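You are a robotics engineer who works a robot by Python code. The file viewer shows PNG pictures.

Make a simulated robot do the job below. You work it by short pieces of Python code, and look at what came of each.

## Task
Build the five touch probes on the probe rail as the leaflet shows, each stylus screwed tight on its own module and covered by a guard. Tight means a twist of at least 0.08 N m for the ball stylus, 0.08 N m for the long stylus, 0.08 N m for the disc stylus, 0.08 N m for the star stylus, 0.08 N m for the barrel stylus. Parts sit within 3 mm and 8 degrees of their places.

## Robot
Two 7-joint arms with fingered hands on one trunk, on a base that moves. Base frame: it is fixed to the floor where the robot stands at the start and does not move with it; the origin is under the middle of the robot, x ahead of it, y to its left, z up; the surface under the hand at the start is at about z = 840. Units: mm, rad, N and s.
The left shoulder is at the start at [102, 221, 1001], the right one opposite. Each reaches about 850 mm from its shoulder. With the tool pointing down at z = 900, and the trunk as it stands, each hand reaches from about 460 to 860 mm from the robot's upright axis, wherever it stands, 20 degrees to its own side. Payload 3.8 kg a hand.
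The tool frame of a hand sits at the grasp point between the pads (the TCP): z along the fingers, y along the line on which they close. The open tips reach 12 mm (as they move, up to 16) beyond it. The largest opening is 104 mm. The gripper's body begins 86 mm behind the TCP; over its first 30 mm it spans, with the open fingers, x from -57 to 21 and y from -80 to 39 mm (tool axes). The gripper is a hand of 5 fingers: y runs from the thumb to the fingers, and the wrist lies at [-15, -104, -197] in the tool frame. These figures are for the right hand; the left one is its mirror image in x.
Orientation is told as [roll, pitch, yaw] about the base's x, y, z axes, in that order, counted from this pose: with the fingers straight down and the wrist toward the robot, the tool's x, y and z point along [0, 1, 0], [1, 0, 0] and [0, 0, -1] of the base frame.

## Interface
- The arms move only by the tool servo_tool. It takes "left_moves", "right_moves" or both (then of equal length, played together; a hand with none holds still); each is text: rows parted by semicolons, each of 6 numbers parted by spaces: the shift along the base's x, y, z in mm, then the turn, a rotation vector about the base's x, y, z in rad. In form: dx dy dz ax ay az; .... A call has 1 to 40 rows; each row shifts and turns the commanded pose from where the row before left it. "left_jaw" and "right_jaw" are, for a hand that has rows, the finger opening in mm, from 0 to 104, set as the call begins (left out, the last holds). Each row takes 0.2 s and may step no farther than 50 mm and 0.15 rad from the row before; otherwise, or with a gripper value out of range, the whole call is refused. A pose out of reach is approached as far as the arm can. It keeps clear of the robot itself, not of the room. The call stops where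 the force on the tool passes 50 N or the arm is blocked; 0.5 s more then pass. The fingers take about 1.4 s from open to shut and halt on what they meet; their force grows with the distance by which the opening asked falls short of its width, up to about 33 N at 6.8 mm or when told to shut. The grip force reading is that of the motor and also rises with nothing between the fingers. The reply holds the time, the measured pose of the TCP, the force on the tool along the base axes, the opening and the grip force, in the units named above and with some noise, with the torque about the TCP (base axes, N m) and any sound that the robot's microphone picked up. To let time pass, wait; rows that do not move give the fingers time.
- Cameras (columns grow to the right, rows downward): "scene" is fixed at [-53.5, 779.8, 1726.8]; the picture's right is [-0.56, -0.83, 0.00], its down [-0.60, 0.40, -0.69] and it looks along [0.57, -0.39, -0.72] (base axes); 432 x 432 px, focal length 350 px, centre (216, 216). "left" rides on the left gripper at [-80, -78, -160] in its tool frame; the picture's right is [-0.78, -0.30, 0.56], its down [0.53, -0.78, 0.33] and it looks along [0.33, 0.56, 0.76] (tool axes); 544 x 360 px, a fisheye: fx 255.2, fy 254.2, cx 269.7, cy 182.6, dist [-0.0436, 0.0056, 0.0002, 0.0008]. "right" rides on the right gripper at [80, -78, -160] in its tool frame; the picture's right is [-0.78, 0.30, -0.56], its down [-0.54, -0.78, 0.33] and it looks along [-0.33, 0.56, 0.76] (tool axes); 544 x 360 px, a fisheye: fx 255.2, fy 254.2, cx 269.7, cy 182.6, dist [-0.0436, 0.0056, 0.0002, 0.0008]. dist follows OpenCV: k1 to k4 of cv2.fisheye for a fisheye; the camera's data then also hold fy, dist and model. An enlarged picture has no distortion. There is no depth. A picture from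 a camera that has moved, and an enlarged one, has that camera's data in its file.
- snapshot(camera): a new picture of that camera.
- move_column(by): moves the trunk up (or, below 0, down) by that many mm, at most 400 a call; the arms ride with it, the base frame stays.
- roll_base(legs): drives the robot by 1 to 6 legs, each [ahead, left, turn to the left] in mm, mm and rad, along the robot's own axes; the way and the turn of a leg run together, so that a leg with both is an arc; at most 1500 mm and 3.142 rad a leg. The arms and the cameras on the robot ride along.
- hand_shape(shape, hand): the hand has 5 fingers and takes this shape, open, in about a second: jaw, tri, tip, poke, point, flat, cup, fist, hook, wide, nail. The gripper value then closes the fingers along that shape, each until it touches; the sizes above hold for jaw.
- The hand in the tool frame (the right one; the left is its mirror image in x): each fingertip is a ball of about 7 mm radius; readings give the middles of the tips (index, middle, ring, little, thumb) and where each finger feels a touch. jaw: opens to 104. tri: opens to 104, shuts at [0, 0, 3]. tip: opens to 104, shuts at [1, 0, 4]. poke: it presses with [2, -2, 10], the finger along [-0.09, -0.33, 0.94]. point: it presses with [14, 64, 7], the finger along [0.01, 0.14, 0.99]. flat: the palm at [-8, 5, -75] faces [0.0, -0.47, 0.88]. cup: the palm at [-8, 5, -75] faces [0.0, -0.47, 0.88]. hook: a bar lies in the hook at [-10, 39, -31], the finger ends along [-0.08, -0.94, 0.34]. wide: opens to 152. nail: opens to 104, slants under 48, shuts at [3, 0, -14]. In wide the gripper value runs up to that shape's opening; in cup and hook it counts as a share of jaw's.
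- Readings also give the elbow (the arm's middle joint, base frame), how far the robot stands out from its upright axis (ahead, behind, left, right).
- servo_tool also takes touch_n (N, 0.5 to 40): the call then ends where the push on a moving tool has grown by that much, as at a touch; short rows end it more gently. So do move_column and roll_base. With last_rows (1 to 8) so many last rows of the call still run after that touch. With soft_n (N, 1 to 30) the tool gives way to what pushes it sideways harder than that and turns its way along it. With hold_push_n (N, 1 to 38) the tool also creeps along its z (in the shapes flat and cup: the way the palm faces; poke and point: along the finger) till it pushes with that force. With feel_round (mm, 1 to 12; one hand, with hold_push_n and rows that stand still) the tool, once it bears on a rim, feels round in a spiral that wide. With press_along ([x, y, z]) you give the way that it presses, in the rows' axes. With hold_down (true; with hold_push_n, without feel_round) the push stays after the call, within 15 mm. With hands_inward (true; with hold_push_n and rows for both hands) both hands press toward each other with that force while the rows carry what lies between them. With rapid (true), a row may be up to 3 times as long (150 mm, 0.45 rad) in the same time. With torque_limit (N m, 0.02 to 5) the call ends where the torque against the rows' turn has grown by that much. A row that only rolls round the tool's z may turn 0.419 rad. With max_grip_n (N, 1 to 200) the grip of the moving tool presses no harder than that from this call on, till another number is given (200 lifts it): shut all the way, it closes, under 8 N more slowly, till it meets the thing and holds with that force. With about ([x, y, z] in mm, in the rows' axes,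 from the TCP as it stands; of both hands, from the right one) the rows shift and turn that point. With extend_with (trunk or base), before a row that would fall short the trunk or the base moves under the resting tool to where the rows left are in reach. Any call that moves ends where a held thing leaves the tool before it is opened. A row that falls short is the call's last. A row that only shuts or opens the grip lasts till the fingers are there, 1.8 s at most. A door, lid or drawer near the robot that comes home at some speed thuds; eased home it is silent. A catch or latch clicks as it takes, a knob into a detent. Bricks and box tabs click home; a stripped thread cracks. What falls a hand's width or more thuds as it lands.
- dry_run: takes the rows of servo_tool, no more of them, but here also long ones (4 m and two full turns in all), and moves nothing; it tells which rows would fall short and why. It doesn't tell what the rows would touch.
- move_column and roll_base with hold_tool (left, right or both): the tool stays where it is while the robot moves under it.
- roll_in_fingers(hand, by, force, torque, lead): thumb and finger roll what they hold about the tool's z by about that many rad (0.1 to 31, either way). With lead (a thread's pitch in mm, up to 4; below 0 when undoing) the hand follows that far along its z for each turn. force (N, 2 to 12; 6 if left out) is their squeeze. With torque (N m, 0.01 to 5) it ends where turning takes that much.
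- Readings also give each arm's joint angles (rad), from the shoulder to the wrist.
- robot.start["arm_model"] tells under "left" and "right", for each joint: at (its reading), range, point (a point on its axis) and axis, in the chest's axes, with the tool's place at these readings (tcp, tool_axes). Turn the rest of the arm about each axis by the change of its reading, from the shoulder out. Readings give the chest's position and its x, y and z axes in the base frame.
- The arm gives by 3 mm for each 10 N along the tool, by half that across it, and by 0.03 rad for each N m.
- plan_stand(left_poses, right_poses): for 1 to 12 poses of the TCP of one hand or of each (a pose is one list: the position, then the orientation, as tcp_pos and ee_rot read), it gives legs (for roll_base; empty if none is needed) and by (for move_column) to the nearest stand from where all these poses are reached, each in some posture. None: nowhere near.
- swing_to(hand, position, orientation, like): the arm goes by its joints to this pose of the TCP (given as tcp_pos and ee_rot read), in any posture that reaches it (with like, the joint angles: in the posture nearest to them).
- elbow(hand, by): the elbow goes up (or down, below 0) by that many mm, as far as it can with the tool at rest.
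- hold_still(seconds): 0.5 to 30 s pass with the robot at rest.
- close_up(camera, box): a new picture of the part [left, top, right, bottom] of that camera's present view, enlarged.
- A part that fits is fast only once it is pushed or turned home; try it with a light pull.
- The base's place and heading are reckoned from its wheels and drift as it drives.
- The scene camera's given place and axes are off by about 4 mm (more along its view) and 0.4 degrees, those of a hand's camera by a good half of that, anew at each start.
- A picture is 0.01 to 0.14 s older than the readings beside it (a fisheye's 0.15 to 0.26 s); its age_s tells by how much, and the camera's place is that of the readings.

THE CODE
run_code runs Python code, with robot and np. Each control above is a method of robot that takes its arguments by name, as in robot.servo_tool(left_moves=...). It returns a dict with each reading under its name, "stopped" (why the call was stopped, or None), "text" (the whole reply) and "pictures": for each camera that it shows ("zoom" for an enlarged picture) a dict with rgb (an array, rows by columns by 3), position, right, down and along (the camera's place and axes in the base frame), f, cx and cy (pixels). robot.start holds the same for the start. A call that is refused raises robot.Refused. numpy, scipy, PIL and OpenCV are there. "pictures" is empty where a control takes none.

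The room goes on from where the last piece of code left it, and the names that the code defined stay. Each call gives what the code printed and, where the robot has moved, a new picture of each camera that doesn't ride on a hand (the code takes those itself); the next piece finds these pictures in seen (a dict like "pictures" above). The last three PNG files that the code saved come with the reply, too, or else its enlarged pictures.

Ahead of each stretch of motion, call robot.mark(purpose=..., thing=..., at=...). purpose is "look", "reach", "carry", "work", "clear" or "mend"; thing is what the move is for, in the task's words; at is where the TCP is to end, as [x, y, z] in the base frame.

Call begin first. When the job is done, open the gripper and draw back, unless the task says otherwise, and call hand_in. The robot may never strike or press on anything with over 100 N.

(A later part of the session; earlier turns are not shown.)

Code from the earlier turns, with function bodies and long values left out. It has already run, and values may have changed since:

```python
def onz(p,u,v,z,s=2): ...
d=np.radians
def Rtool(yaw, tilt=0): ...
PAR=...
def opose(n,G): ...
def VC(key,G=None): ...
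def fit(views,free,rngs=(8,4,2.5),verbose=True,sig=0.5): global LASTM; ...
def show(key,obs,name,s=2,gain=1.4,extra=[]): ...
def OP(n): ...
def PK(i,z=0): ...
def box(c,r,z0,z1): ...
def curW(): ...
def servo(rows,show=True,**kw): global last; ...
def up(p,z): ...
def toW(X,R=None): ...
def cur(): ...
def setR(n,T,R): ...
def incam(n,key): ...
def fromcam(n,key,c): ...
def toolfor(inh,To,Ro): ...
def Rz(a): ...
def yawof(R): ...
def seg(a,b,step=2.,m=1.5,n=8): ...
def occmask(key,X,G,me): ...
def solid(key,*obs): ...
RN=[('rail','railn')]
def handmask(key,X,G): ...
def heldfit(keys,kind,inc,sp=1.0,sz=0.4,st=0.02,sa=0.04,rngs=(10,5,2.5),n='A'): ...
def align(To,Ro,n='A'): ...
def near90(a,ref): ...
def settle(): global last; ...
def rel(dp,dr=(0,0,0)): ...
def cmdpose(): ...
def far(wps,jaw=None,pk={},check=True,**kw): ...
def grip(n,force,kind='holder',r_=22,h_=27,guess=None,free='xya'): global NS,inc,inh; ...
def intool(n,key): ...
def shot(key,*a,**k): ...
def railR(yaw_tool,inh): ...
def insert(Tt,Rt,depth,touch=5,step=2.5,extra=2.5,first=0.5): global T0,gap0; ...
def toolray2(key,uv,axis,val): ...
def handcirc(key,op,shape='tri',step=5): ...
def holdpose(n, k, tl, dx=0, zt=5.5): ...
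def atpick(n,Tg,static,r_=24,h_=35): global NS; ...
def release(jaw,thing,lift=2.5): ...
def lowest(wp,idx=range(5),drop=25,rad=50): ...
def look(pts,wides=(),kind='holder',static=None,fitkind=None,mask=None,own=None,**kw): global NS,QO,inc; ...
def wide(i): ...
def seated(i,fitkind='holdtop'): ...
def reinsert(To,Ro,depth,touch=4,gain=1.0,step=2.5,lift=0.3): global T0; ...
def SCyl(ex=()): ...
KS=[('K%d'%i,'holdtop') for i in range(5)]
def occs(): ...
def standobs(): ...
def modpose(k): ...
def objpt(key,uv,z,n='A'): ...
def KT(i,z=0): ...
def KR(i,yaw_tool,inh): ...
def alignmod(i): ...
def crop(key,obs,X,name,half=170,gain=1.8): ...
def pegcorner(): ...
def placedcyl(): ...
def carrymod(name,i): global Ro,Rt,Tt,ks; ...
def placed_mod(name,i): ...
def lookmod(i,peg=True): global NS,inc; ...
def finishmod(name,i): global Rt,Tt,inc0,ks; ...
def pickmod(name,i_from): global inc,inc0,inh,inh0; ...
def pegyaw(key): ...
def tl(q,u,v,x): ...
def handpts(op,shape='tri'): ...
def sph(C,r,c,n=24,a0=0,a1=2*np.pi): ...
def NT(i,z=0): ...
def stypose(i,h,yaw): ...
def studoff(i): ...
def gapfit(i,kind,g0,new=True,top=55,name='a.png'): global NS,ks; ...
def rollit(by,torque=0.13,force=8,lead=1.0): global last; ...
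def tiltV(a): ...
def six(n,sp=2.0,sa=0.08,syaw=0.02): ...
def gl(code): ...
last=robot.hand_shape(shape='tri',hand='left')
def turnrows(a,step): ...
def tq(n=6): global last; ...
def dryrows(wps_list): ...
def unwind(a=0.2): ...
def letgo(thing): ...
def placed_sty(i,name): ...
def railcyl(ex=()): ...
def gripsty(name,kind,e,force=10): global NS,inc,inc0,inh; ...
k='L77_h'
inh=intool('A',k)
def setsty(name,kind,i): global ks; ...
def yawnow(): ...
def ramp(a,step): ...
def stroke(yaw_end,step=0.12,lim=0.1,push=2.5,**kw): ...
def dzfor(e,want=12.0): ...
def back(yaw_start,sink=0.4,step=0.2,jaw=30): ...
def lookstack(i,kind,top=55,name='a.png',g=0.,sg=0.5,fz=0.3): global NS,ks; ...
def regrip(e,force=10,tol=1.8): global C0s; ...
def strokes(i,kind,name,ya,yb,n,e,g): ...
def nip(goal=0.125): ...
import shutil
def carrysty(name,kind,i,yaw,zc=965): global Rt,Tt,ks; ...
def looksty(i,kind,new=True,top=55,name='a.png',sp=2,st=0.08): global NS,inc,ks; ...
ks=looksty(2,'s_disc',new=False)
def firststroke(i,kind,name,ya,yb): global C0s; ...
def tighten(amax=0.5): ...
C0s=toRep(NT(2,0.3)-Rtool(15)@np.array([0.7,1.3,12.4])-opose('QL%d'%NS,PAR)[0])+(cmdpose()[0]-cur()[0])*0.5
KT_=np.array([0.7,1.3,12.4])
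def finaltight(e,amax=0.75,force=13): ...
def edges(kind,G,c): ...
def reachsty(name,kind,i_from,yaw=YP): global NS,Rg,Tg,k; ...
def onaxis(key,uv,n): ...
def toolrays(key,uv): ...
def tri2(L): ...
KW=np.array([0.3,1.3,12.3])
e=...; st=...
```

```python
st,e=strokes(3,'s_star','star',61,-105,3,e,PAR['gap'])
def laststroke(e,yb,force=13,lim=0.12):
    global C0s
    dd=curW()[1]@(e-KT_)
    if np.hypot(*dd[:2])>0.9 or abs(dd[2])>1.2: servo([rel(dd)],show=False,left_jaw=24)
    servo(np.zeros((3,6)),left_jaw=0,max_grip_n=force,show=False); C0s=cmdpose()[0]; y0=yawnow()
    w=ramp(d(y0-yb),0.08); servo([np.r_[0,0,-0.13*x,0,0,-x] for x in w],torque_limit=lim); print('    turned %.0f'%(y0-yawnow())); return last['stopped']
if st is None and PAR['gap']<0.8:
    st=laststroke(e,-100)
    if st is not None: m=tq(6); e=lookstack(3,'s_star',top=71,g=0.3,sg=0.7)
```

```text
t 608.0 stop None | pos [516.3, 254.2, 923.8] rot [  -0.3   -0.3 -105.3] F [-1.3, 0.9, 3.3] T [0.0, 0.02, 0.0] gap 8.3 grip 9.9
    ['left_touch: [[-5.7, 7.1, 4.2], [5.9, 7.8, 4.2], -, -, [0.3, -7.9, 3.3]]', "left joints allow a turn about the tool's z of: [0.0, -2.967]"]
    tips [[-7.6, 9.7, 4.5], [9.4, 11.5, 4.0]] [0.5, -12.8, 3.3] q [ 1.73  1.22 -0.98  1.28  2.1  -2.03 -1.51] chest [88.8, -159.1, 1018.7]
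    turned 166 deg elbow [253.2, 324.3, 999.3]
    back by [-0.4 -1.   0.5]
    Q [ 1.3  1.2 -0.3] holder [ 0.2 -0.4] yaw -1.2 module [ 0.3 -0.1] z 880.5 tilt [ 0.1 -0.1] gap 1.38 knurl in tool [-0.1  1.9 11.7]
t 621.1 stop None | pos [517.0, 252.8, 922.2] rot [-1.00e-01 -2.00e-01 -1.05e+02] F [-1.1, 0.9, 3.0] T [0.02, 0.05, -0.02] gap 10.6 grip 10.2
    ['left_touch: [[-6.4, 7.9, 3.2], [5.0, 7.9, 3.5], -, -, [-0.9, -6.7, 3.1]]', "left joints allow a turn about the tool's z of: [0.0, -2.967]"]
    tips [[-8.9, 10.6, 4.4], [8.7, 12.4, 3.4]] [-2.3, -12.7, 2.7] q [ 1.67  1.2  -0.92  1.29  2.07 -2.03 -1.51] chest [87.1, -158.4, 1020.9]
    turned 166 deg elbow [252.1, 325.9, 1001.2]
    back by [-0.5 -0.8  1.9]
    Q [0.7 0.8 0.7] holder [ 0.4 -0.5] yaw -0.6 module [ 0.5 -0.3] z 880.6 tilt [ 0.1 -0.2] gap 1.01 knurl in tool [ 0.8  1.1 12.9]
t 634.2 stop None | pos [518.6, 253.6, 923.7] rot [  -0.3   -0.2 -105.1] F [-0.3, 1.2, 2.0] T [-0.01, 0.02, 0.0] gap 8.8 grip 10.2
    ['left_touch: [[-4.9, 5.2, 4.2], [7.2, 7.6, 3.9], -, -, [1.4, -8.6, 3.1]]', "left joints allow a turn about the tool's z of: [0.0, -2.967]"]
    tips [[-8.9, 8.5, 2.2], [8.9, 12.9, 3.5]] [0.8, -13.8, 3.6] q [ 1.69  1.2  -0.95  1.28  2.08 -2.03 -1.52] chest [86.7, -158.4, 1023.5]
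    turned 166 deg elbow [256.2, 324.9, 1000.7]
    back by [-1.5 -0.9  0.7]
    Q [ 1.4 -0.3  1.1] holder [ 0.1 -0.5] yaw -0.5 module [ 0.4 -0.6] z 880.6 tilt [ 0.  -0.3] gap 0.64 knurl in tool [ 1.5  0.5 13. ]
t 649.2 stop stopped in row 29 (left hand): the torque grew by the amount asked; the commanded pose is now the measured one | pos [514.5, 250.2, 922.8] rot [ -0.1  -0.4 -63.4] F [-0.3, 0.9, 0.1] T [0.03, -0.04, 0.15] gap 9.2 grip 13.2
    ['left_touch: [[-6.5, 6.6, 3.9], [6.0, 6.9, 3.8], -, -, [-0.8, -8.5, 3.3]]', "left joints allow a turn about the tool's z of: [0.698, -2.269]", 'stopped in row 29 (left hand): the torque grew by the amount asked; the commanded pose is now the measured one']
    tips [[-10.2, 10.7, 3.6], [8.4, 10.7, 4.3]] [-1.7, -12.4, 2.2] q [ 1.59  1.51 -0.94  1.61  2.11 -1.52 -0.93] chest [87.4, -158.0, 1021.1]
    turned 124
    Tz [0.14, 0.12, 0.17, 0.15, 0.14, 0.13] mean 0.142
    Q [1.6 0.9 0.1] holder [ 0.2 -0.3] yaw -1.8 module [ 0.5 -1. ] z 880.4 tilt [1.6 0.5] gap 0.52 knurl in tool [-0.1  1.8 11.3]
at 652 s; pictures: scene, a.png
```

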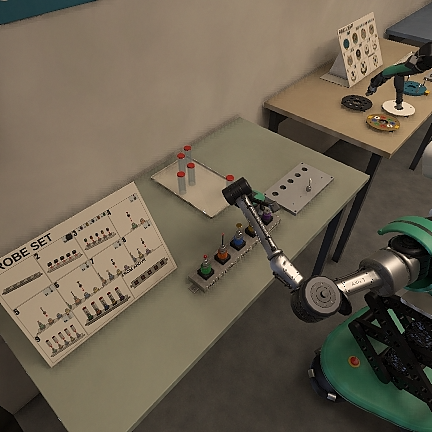

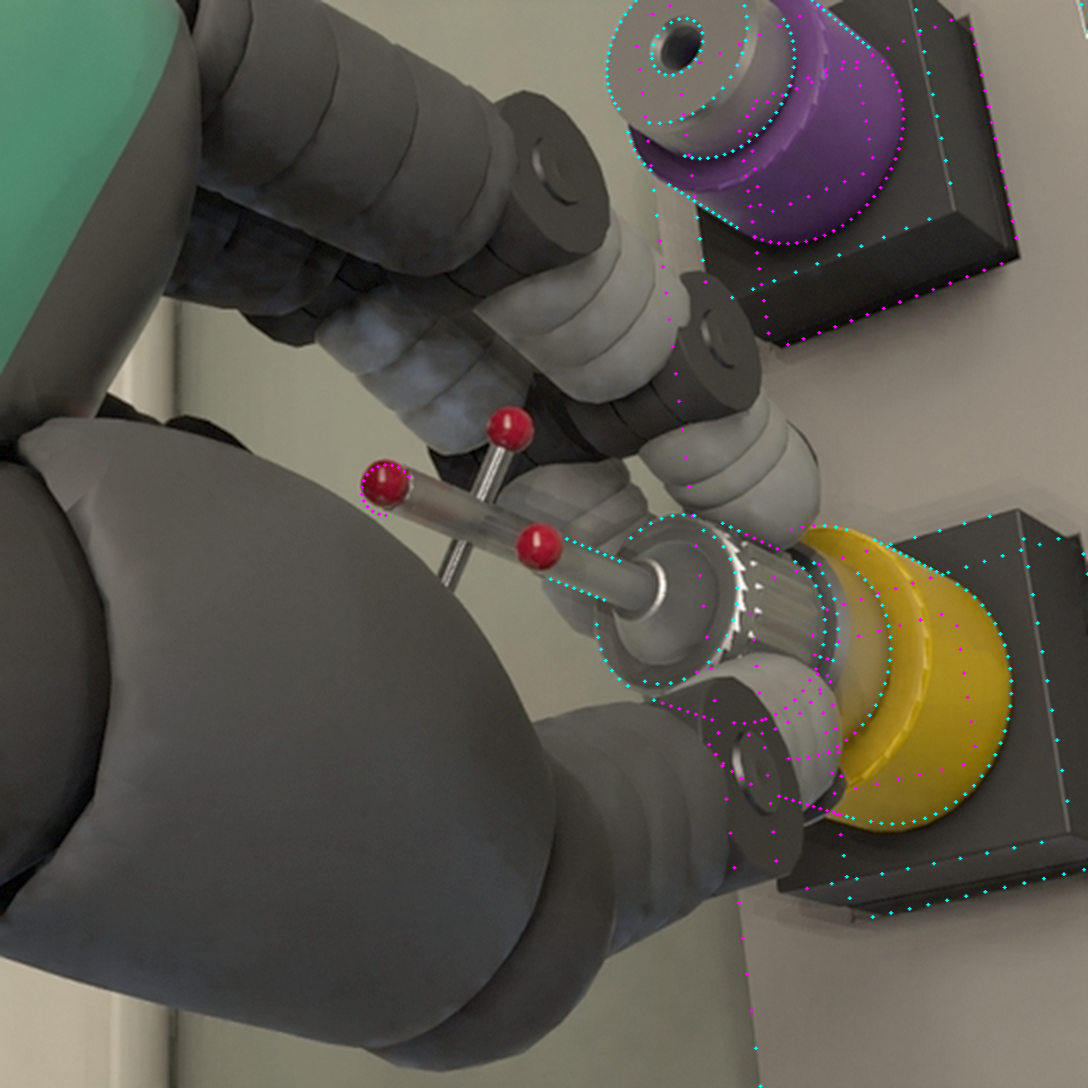

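```python
kk=ks[0]; Tm,Rm=opose('M3',PAR); hub=Tm+Rm[:,2]*(29.63+0.4+43.3)
for uv in ((510,429),(539,546)):
    X=onz(VC(kk),*uv,hub[2])-hub; print(X.round(1),np.degrees(np.arctan2(X[1],X[0])).round(1))
unwind(0.22); letgo('star stylus'); placed_sty(3,'star'); PAR['M3.tx']=PAR['M3.ty']=0.
e=lookstack(3,'s_star',top=71,g=0.3,sg=0.7); kk=ks[0]
e=reachsty('barrel','s_barrel',3)
```

```text
[-2.1 -8.4  0. ] -104.1
[-6.8  1.9  0. ] 164.1
t 653.5 stop None | pos [515.8, 250.3, 921.6] rot [ -0.2  -0.2 -51. ] F [-0.6, 0.3, -0.5] T [0.03, -0.03, 0.08] gap 8.7 grip 12.9
    ['left_touch: [[-6.3, 7.4, 4.4], [6.4, 9.5, 4.3], -, -, [1.0, -6.7, 2.8]]', "left joints allow a turn about the tool's z of: [1.047, -1.92]"]
    tips [[-8.8, 10.3, 4.1], [7.5, 11.9, 3.9]] [0.6, -12.4, 3.3] q [ 1.57  1.6  -0.94  1.72  2.06 -1.39 -0.73] chest [87.4, -158.0, 1021.1]
    Q [ 0.9  1.4 -0.2] holder [-0.4  0.4] yaw -1.2 module [-0.1 -0.1] z 880.5 tilt [-0.3 -0.1] gap 0.44 knurl in tool [ 0.8 -0.3 11.5]
room 23.0
t 658.8 stop None | pos [569.1, -57.7, 868.8] rot [-0.2 -0.4  9.9] F [-0.6, 0.0, -0.6] T [0.02, -0.01, 0.0] gap 34.5 grip 0.0
    ["left joints allow a turn about the tool's z of: [4.014, -2.094]"]
    tips [[-9.1, 24.1, 3.8], [7.8, 23.8, 3.1]] [-0.3, -24.7, 2.2] q [ 1.83  0.77 -1.33  2.1   0.98 -1.68  1.4 ] chest [87.7, -158.3, 1020.8]
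    16 rows; err [-0.99  1.28  1.21] [-0.02 -0.29  0.01]
views {'L118_h': (63, 0.37)}
QL118.x=0.90(0.11)  QL118.y=0.94(0.17)  QL118.z=0.43(0.29)  QL118.a=0.002(0.05)  QL118.tx=-0.001(0.06)  QL118.ty=0.012(0.05)
to go [ 2.3  -1.81 -1.94]
at 659 s; pictures: scene, a.png, b.png
```

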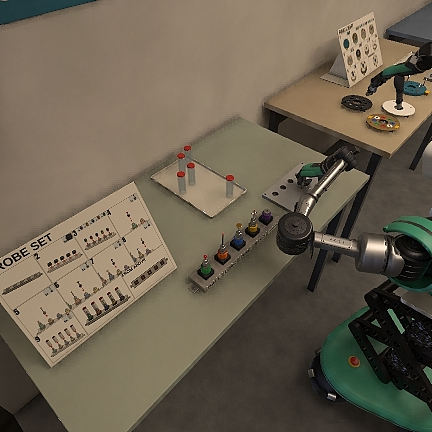

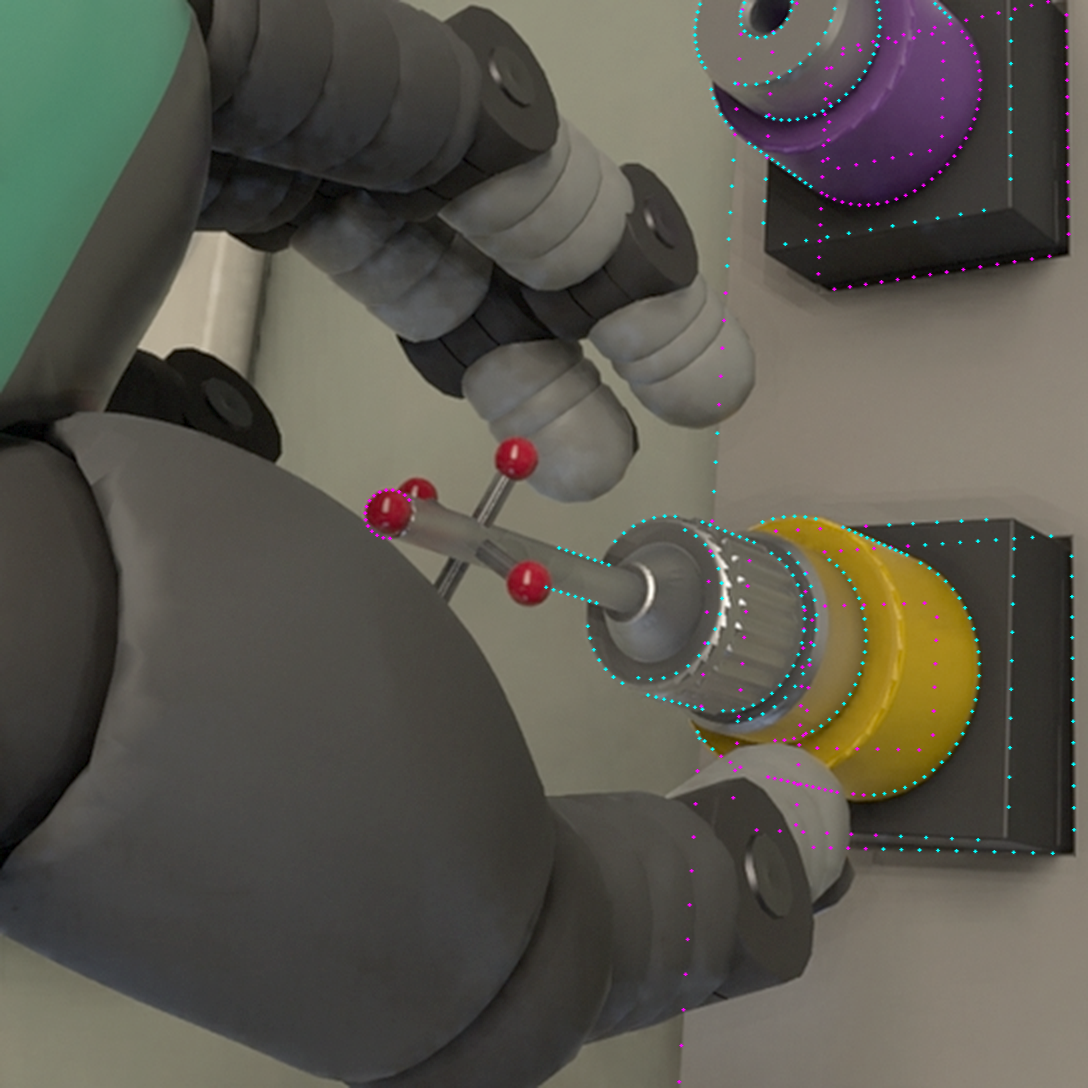

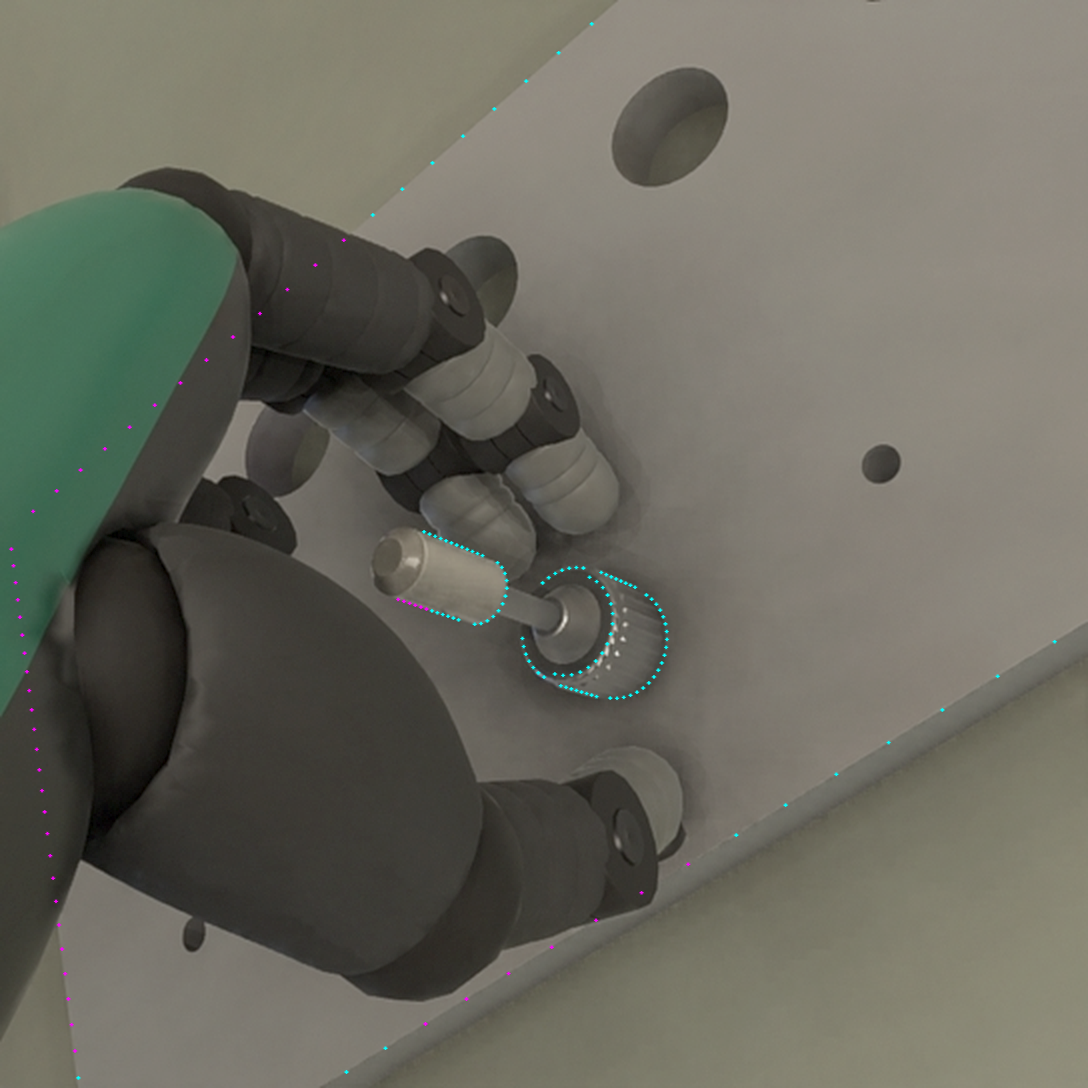

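```python
Tm,Rm=opose('M3',PAR); hub=Tm+Rm[:,2]*(29.63+0.4+43.3)
for uv in ((516,458),(528,582)):
    X=onz(VC(kk),*uv,hub[2])-hub; print(X.round(1),np.degrees(np.arctan2(X[1],X[0])).round(1))
PAR['M3.tx']=PAR['M3.ty']=0.
gripsty('barrel','s_barrel',e); shutil.copy('a.png','b.png')
assert np.abs(inh[1][:2,2]).max()<0.07
carrysty('barrel','s_barrel',4,15,zc=955)
```

```text
[-1.8 -8.   0. ] -102.3
[-7.   2.2  0. ] 162.3
t 661.6 stop None | pos [572.5, -60.3, 866.5] rot [-0.1 -0.3  9.9] F [1.1, 1.9, -0.6] T [-0.01, -0.01, -0.01] gap 9.0 grip 6.9
    ['left_mean force: [0.9, 0.88, 0.07]', 'left_touch: [[-4.7, 3.6, 5.3], [4.1, 5.1, 3.1], -, -, [-0.9, -11.1, 4.2]]']
    tips [[-8.9, 8.0, 4.2], [8.1, 8.5, 4.0]] [-0.4, -17.0, 3.5] q [ 1.82  0.76 -1.33  2.08  0.97 -1.68  1.4 ] chest [87.6, -158.1, 1020.8]
views {'L119_h': (58, 0.22)}
A.x=573.05(0.14)  A.y=-58.55(0.15)  A.z=854.76(0.19)  A.tx=-1.127(0.26)  A.ty=-2.706(0.23)
    in tool [ 0.09 -0.74 11.46] axis [ 0.027 -0.038 -0.999] moved [-0.03 -1.69 -0.05]
room 12.0
t 664.2 stop None | pos [539.7, 180.8, 932.3] rot [ 0.   0.1 14.8] F [-1.1, -0.8, 0.0] T [-0.01, 0.0, 0.04] gap 11.3 grip 7.4
    ['left_touch: [[-4.7, 3.9, 3.6], [4.7, 5.4, 3.9], -, -, [0.7, -11.6, 2.7]]', "left joints allow a turn about the tool's z of: [2.967, -0.698]"]
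    tips [[-8.7, 8.4, 5.0], [8.8, 8.0, 4.5]] [0.1, -17.3, 1.8] q [ 1.81  1.47 -1.09  2.15  1.27 -1.51  0.9 ] chest [88.3, -159.3, 1019.9]
    11 rows; err [ 0.74  0.26 -0.2 ] [ 0.08  0.18 -0.02]
views {'L120_h': (39, 0.24)}
A.x=535.37(0.13)  A.y=183.12(0.17)  A.z=920.33(0.27)  A.tx=-1.261(0.19)  A.ty=-1.484(0.18)  A.a=18.708(0.01)
    slip [-0.48  0.19  0.  ]
QL120 [ 2.45  0.1  -0.38] [-0.19  0.05 -0.04]
    M [0.45 0.39] knurl-nose [2.52 0.69 9.93] tilt [-1.2 -1.5] stud end [2.65 0.58 4.93]
at 665 s; pictures: scene, b.png, a.png
```

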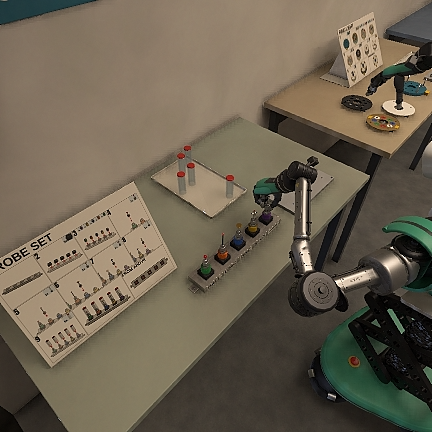

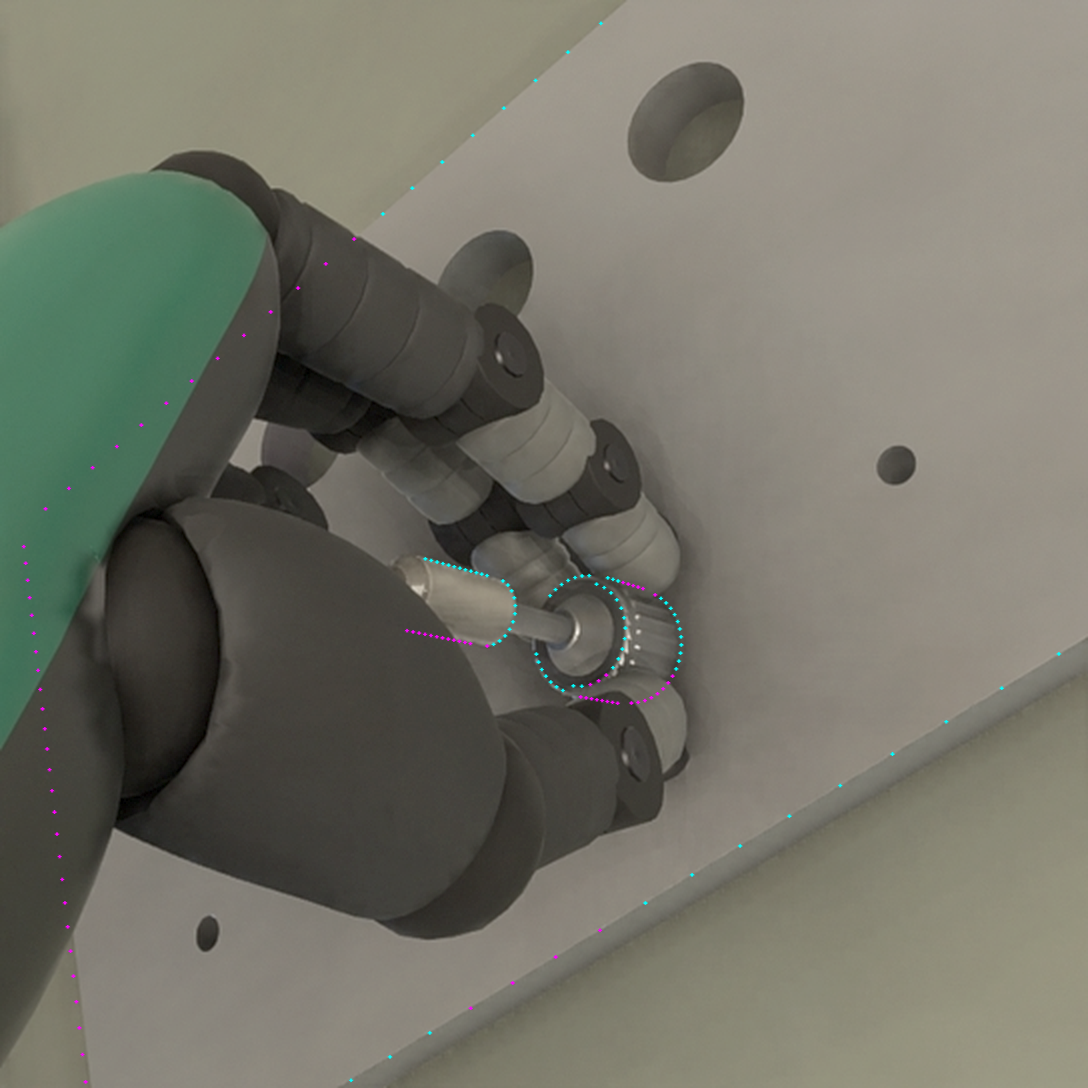

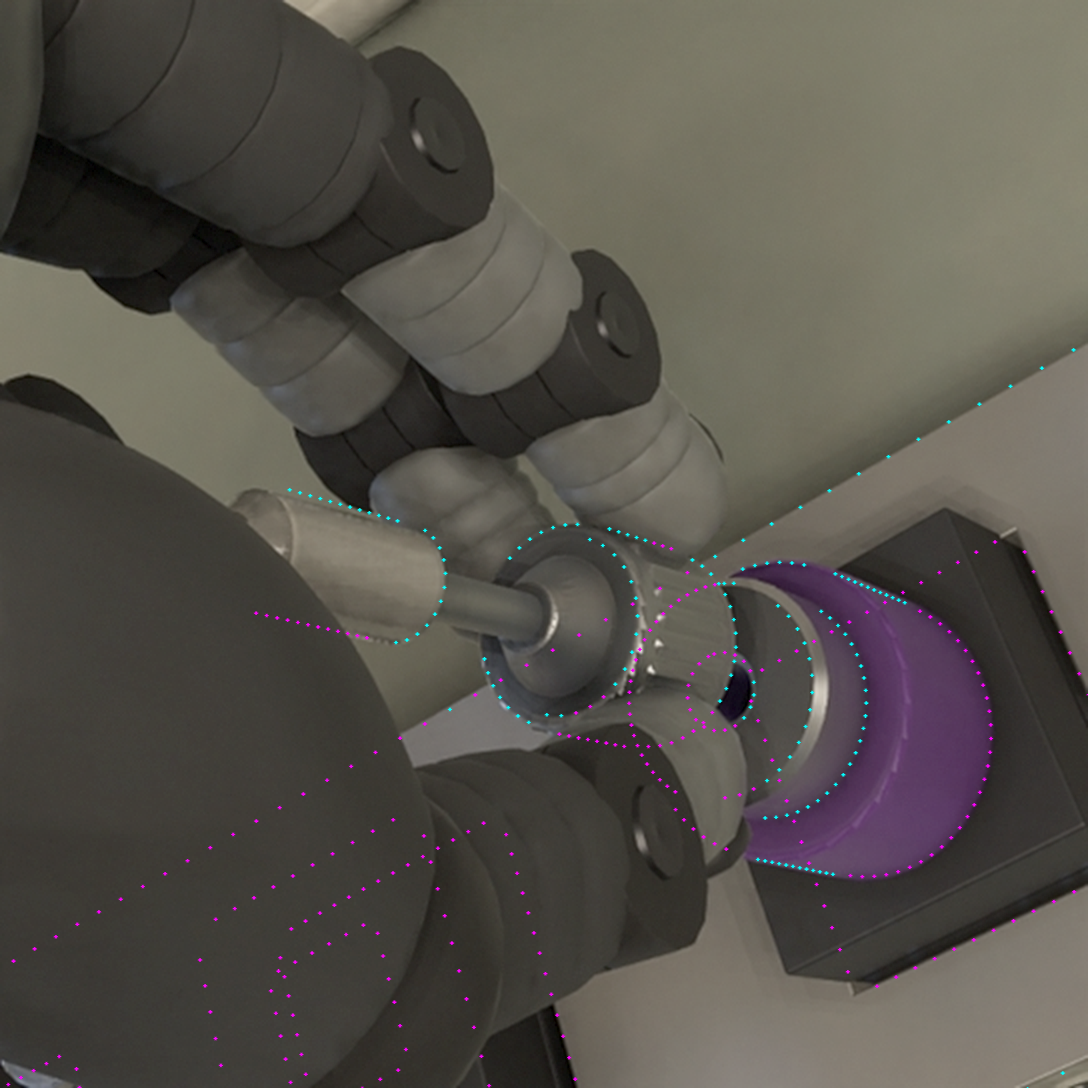

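```python
setsty('barrel','s_barrel',4)
p0,Rq=curW(); t=dryrows([(p0,Rtool(y)) for y in np.arange(5,-170,-8)]); print(t[:300])
```

```text
views {'L121_h': (42, 0.18)}
A.x=533.54(0.12)  A.y=180.46(0.16)  A.z=918.15(0.27)  A.tx=-1.870(0.21)  A.ty=-0.727(0.18)  A.a=18.809(0.01)
    slip [-0.49  0.02  0.06]
QL121 [ 2.15  1.11 -0.49] [-0.31  0.1  -0.01]
    M [0.71 0.31] knurl-nose [ 0.11 -0.87  7.64] tilt [-1.8 -0.7] stud end [ 0.18 -1.02  2.64]
stopped in row 9 (left hand): the force on the tool changed by as much as was asked; the commanded pose now lies on the row's line, as far along as the tool got
t 668.7 stop None | pos [533.9, 181.7, 924.8] rot [ 0.   0.  14.8] F [0.7, 0.2, 1.7] T [-0.01, -0.01, -0.01] gap 9.3 grip 9.8
    ['left_mean force: [0.39, -0.41, 1.5]', 'left_touch: [[-6.3, 4.2, 4.1], [5.6, 5.1, 4.5], -, -, [0.3, -9.7, 4.1]]']
    tips [[-9.5, 7.7, 3.3], [9.6, 8.9, 4.1]] [0.0, -15.9, 3.2] q [ 1.79  1.5  -1.1   2.18  1.26 -1.49  0.91] chest [88.1, -159.4, 1019.9]
views {'L122_h': (50, 0.2)}
A.x=532.11(0.12)  A.y=182.72(0.17)  A.z=912.79(0.27)  A.tx=-0.789(0.17)  A.ty=-0.814(0.15)  A.a=18.714(0.01)
    slip [0.23 0.25 0.03]
QL122 [ 4.71  2.43 -5.45] [-0.01  0.1   0.1 ]
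    M [0.69 0.37] knurl-nose [ 1.22  2.66 -2.7 ] tilt [-0.7 -0.7] stud end [ 1.29  2.6  -7.7 ]
every row is in reach
left fingertips at the last pose, as now bent (base frame): [[524.0, 188.0, 920.0], [528.0, 171.0, 920.0], [545.0, 159.0, 989.0], [551.0, 148.0, 994.0], [549.0, 187.0, 921.0]]
at 669 s; pictures: scene, a.png
```

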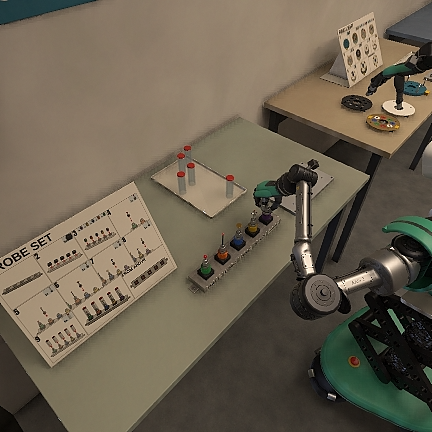

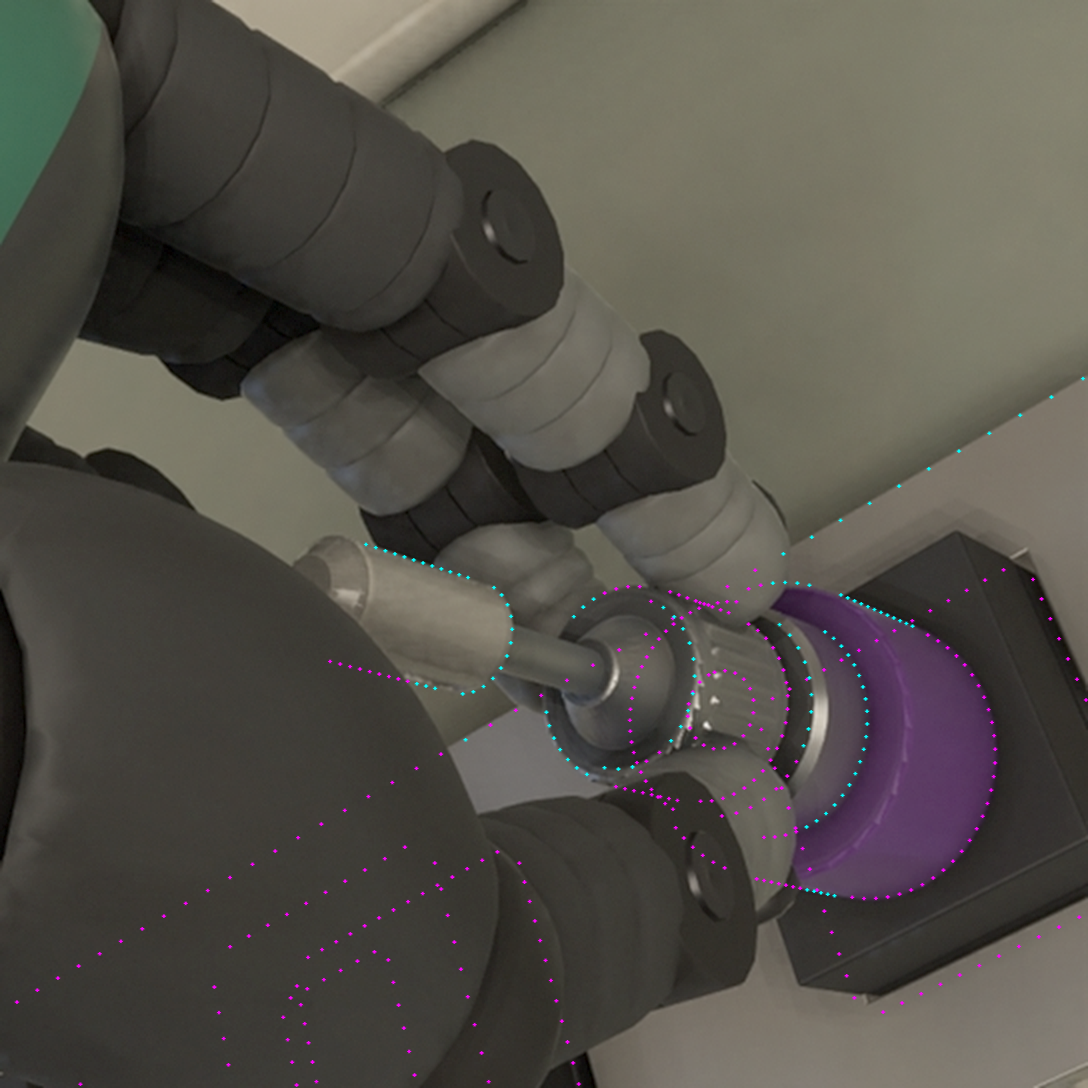

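```python
_wide0=wide
def wide(i):
    if i==4: return [box(PK(4),55,0,27),box(OP('long'),60,0,0)+box(OP('blue'),40,0,0)]
    return _wide0(i)
RN0=list(RN); RN=RN0+[('stand','stand')]
ks=looksty(4,'s_barrel',top=71); show(ks[2],RN,'b.png')
```

```text
views {'L123_h': (33, 0.4)}
A.x=529.90(0.17)  A.y=182.21(0.23)  A.z=912.72(0.29)  A.tx=-1.567(0.34)  A.ty=2.024(0.26)  A.a=18.714(0.01)
    slip [-1.98 -0.25 -0.04]
QL123 [ 3.99  1.34 -2.89] [-0.   -0.04 -0.03]
    M [0.55 0.49] knurl-nose [-1.52  0.91 -0.2 ] tilt [-1.6  2. ] stud end [-1.7   0.77 -5.19]
at 669 s; pictures: a.png, b.png
```

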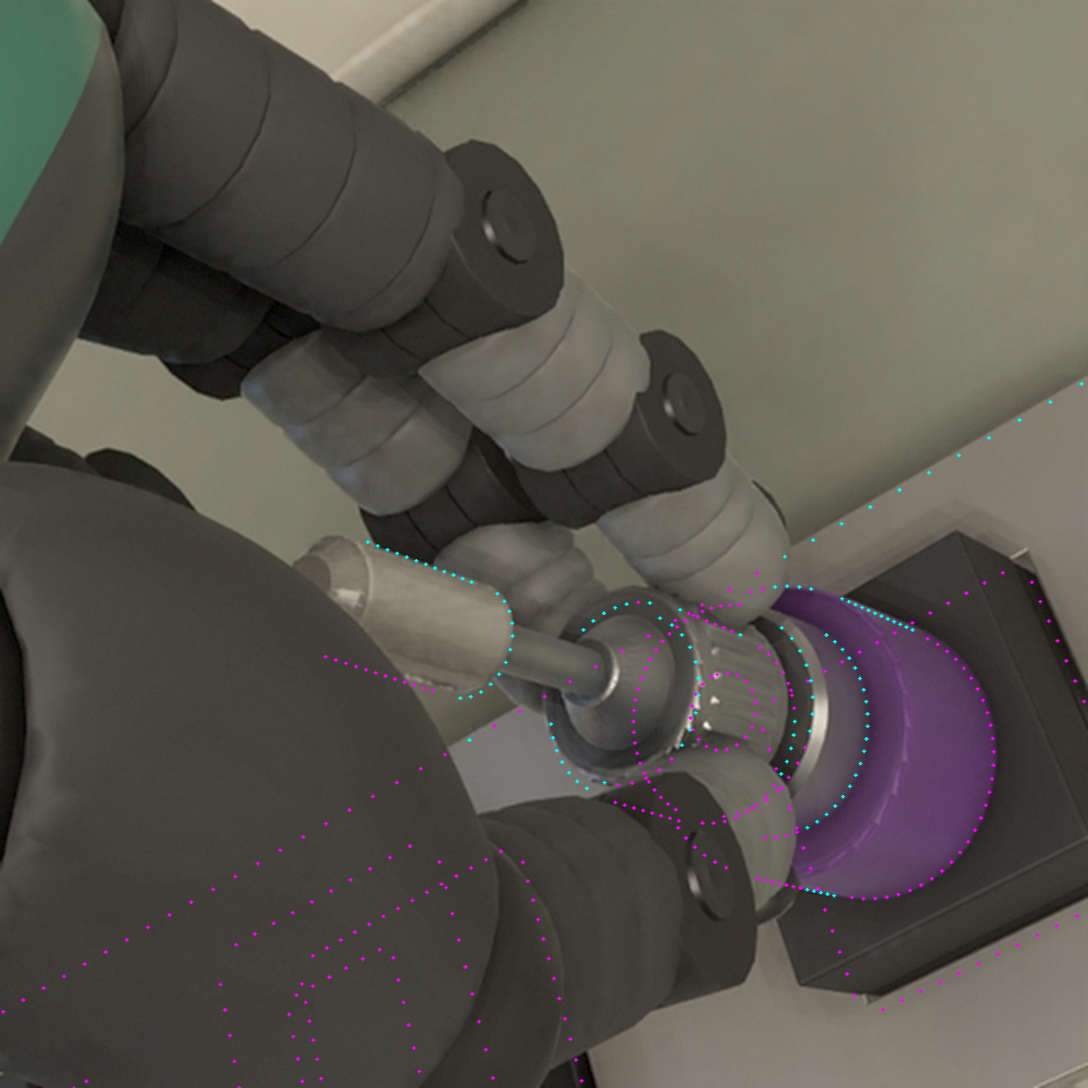

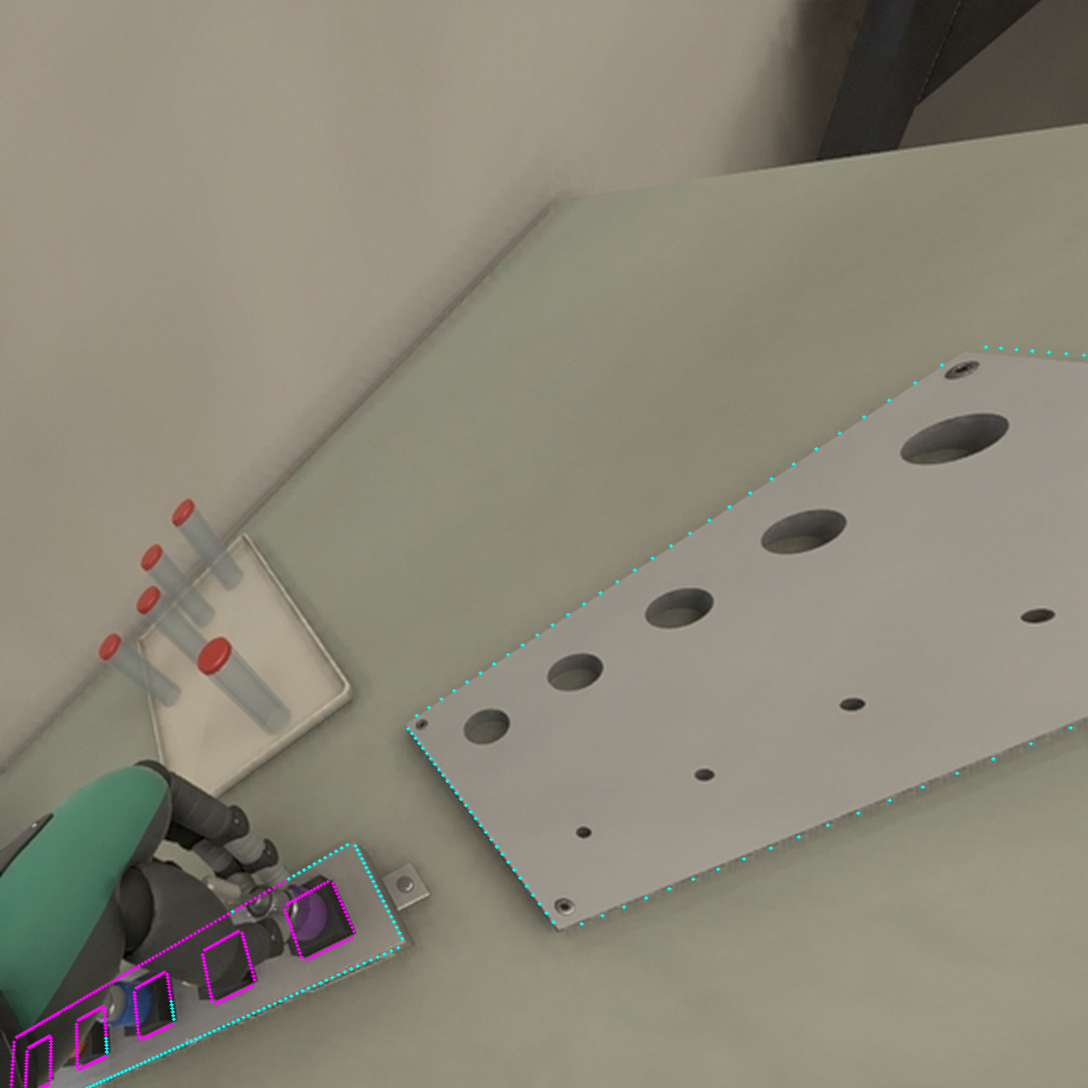

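```python
e=lookstack(4,'s_barrel',top=71,g=2.8,sg=0.7); show(ks[2],RN,'b.png'); show(ks[1],RN+KS,'c.png')
```

```text
Q [2.  0.9 0. ] holder [-0.3  0.4] yaw 0.5 module [-0.3  0.9] z 880.4 tilt [-1.  -0.8] gap 2.72 knurl in tool [ 0.2 -0.5 11.4]
at 669 s; pictures: a.png, b.png, c.png
```

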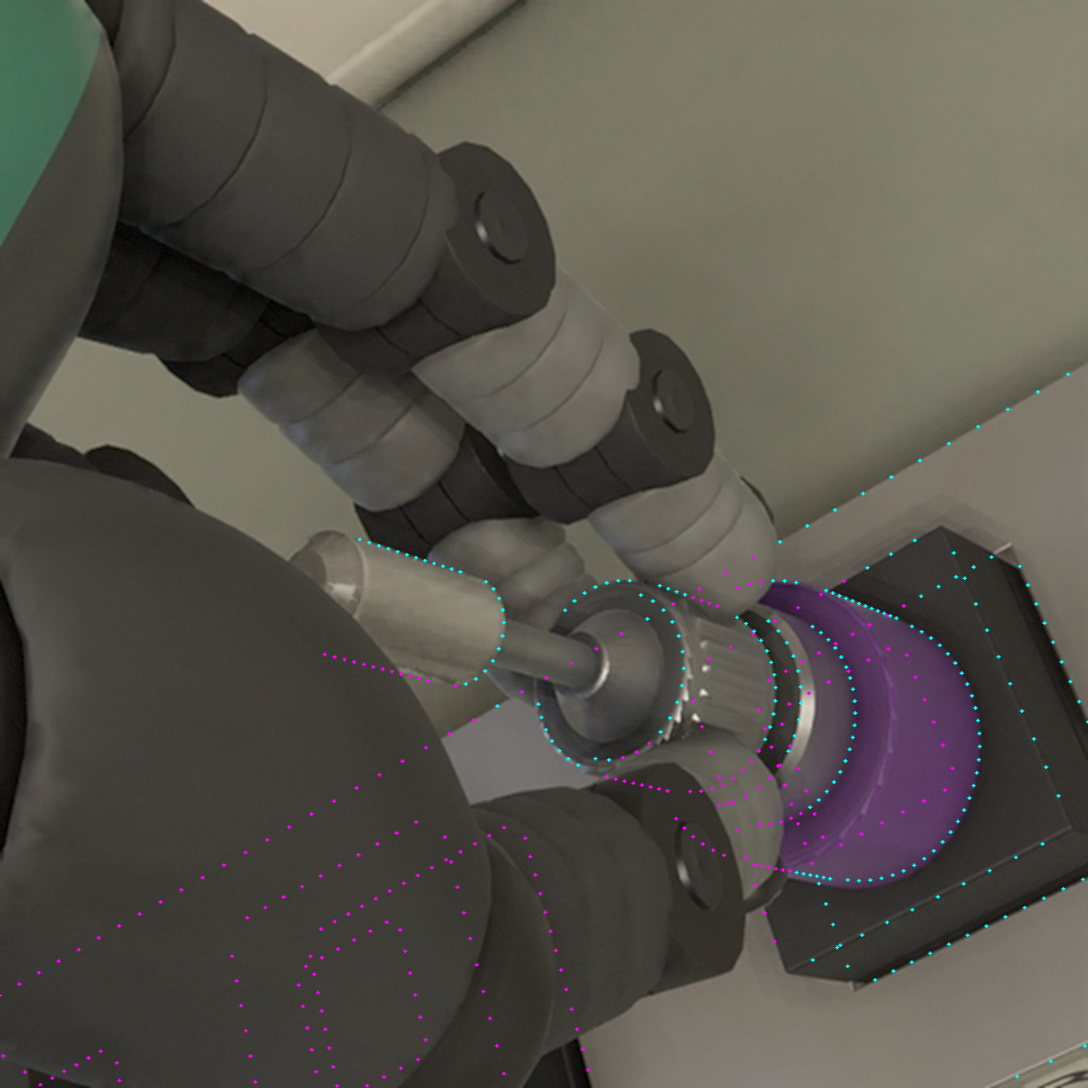

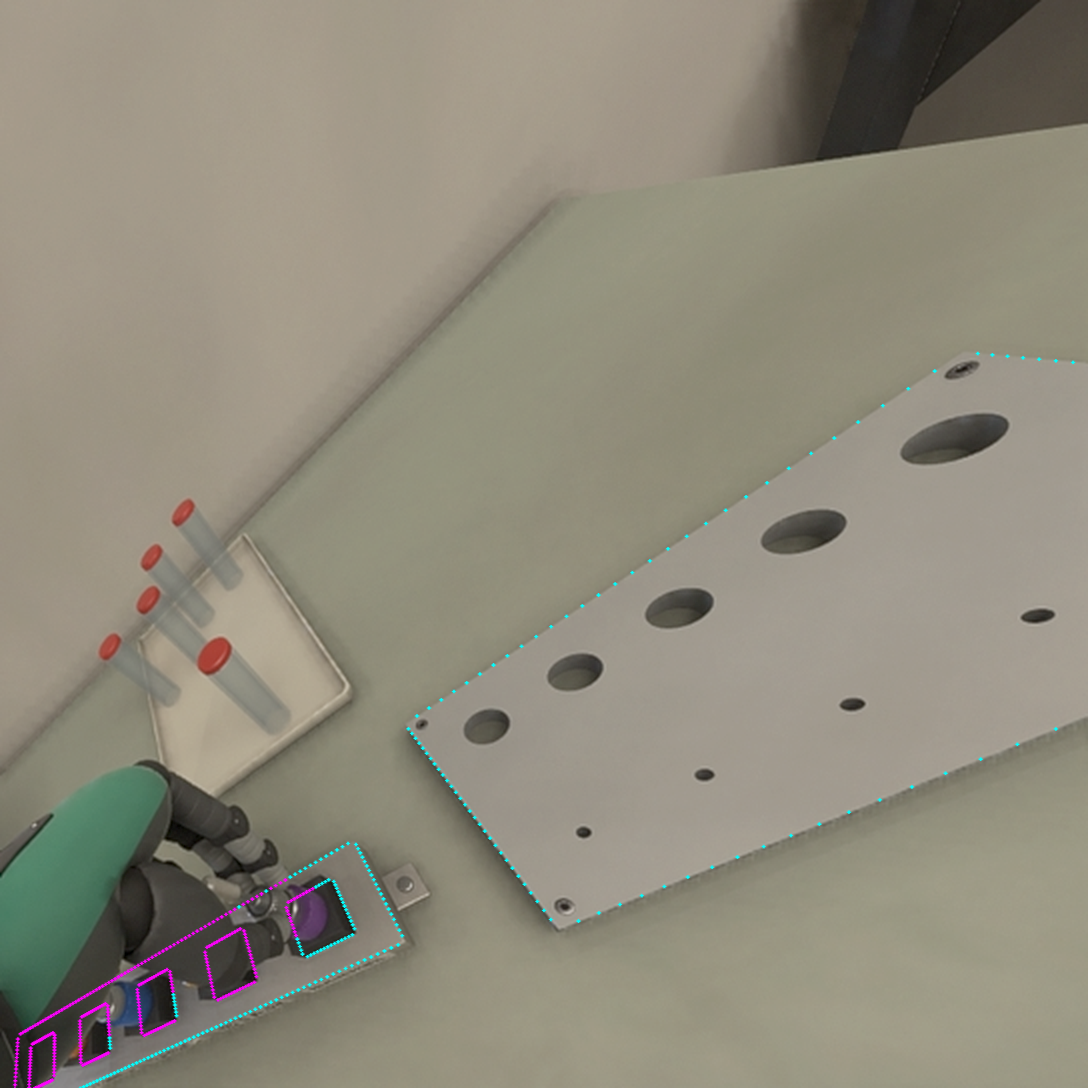

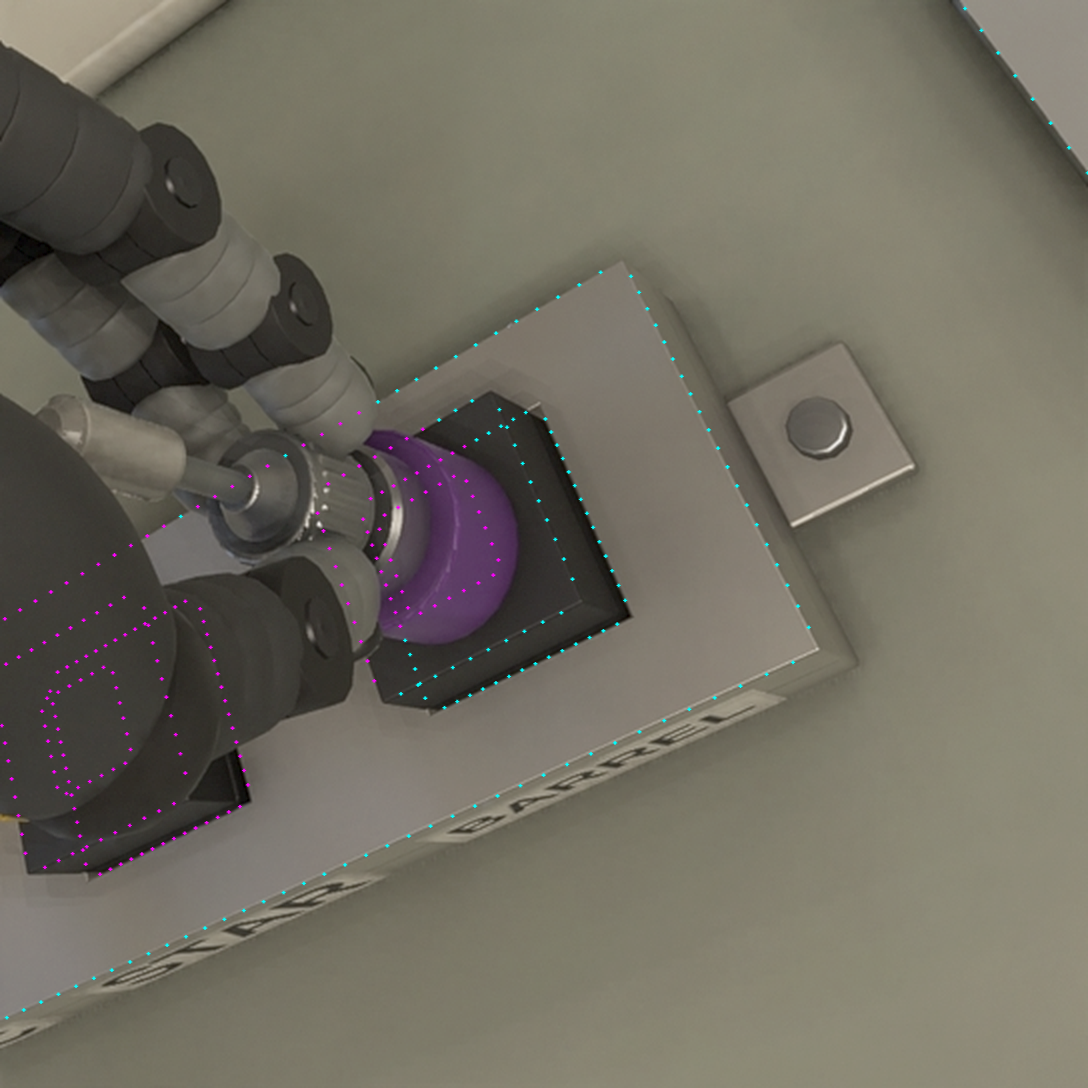

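```python
ABOUT=np.array([0.1,-0.8,0])
def stroke(yaw_end,step=0.12,lim=0.1,push=2.5,**kw):
    y0=yawnow(); a=d(y0-yaw_end); rows=[np.r_[0,0,0,0,0,-x] for x in ramp(a,step)]
    servo(rows,torque_limit=lim,hold_push_n=push,press_along=[0,0,-1],about=list(cur()[1]@ABOUT),**kw); st=last['stopped']; print('    turned %.0f deg'%(y0-yawnow()),'elbow',last['left_elbow']); return st
C0s=cmdpose()[0]+rel(curW()[1]@(e-KW))[:3]*[1,1,0]; st=stroke(-148,lim=0.07); ABOUT=np.array([0,0.6,0])
if st is None:
    back(20,sink=0); e=lookstack(4,'s_barrel',top=71,g=2.4,sg=0.7)
```

```text
t 674.1 stop None | pos [532.2, 181.5, 923.2] rot [   0.     0.2 -148.1] F [-0.8, -2.3, 1.0] T [0.0, -0.02, 0.0] gap 10.7 grip 9.6
    ['left_touch: [[-5.5, 4.2, 3.8], [6.8, 5.7, 5.2], -, -, [0.9, -9.6, 2.0]]', "left joints allow a turn about the tool's z of: [0.698, -5.061]"]
    tips [[-9.6, 8.1, 3.5], [10.4, 7.6, 2.9]] [0.2, -15.0, 2.2] q [ 2.44  0.91 -2.1   1.24  2.41 -2.03 -2.21] chest [87.9, -158.8, 1019.2]
    turned 163 deg elbow [304.2, 277.1, 1098.8]
    back by [ 0.4 -0.   2.5]
    Q [1.  0.9 0.3] holder [-0.1  0.2] yaw -0.5 module [0.2 0.3] z 880.5 tilt [-0.3 -0. ] gap 2.32 knurl in tool [-1.7  1.8 11.2]
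at 679 s; pictures: scene, a.png
```

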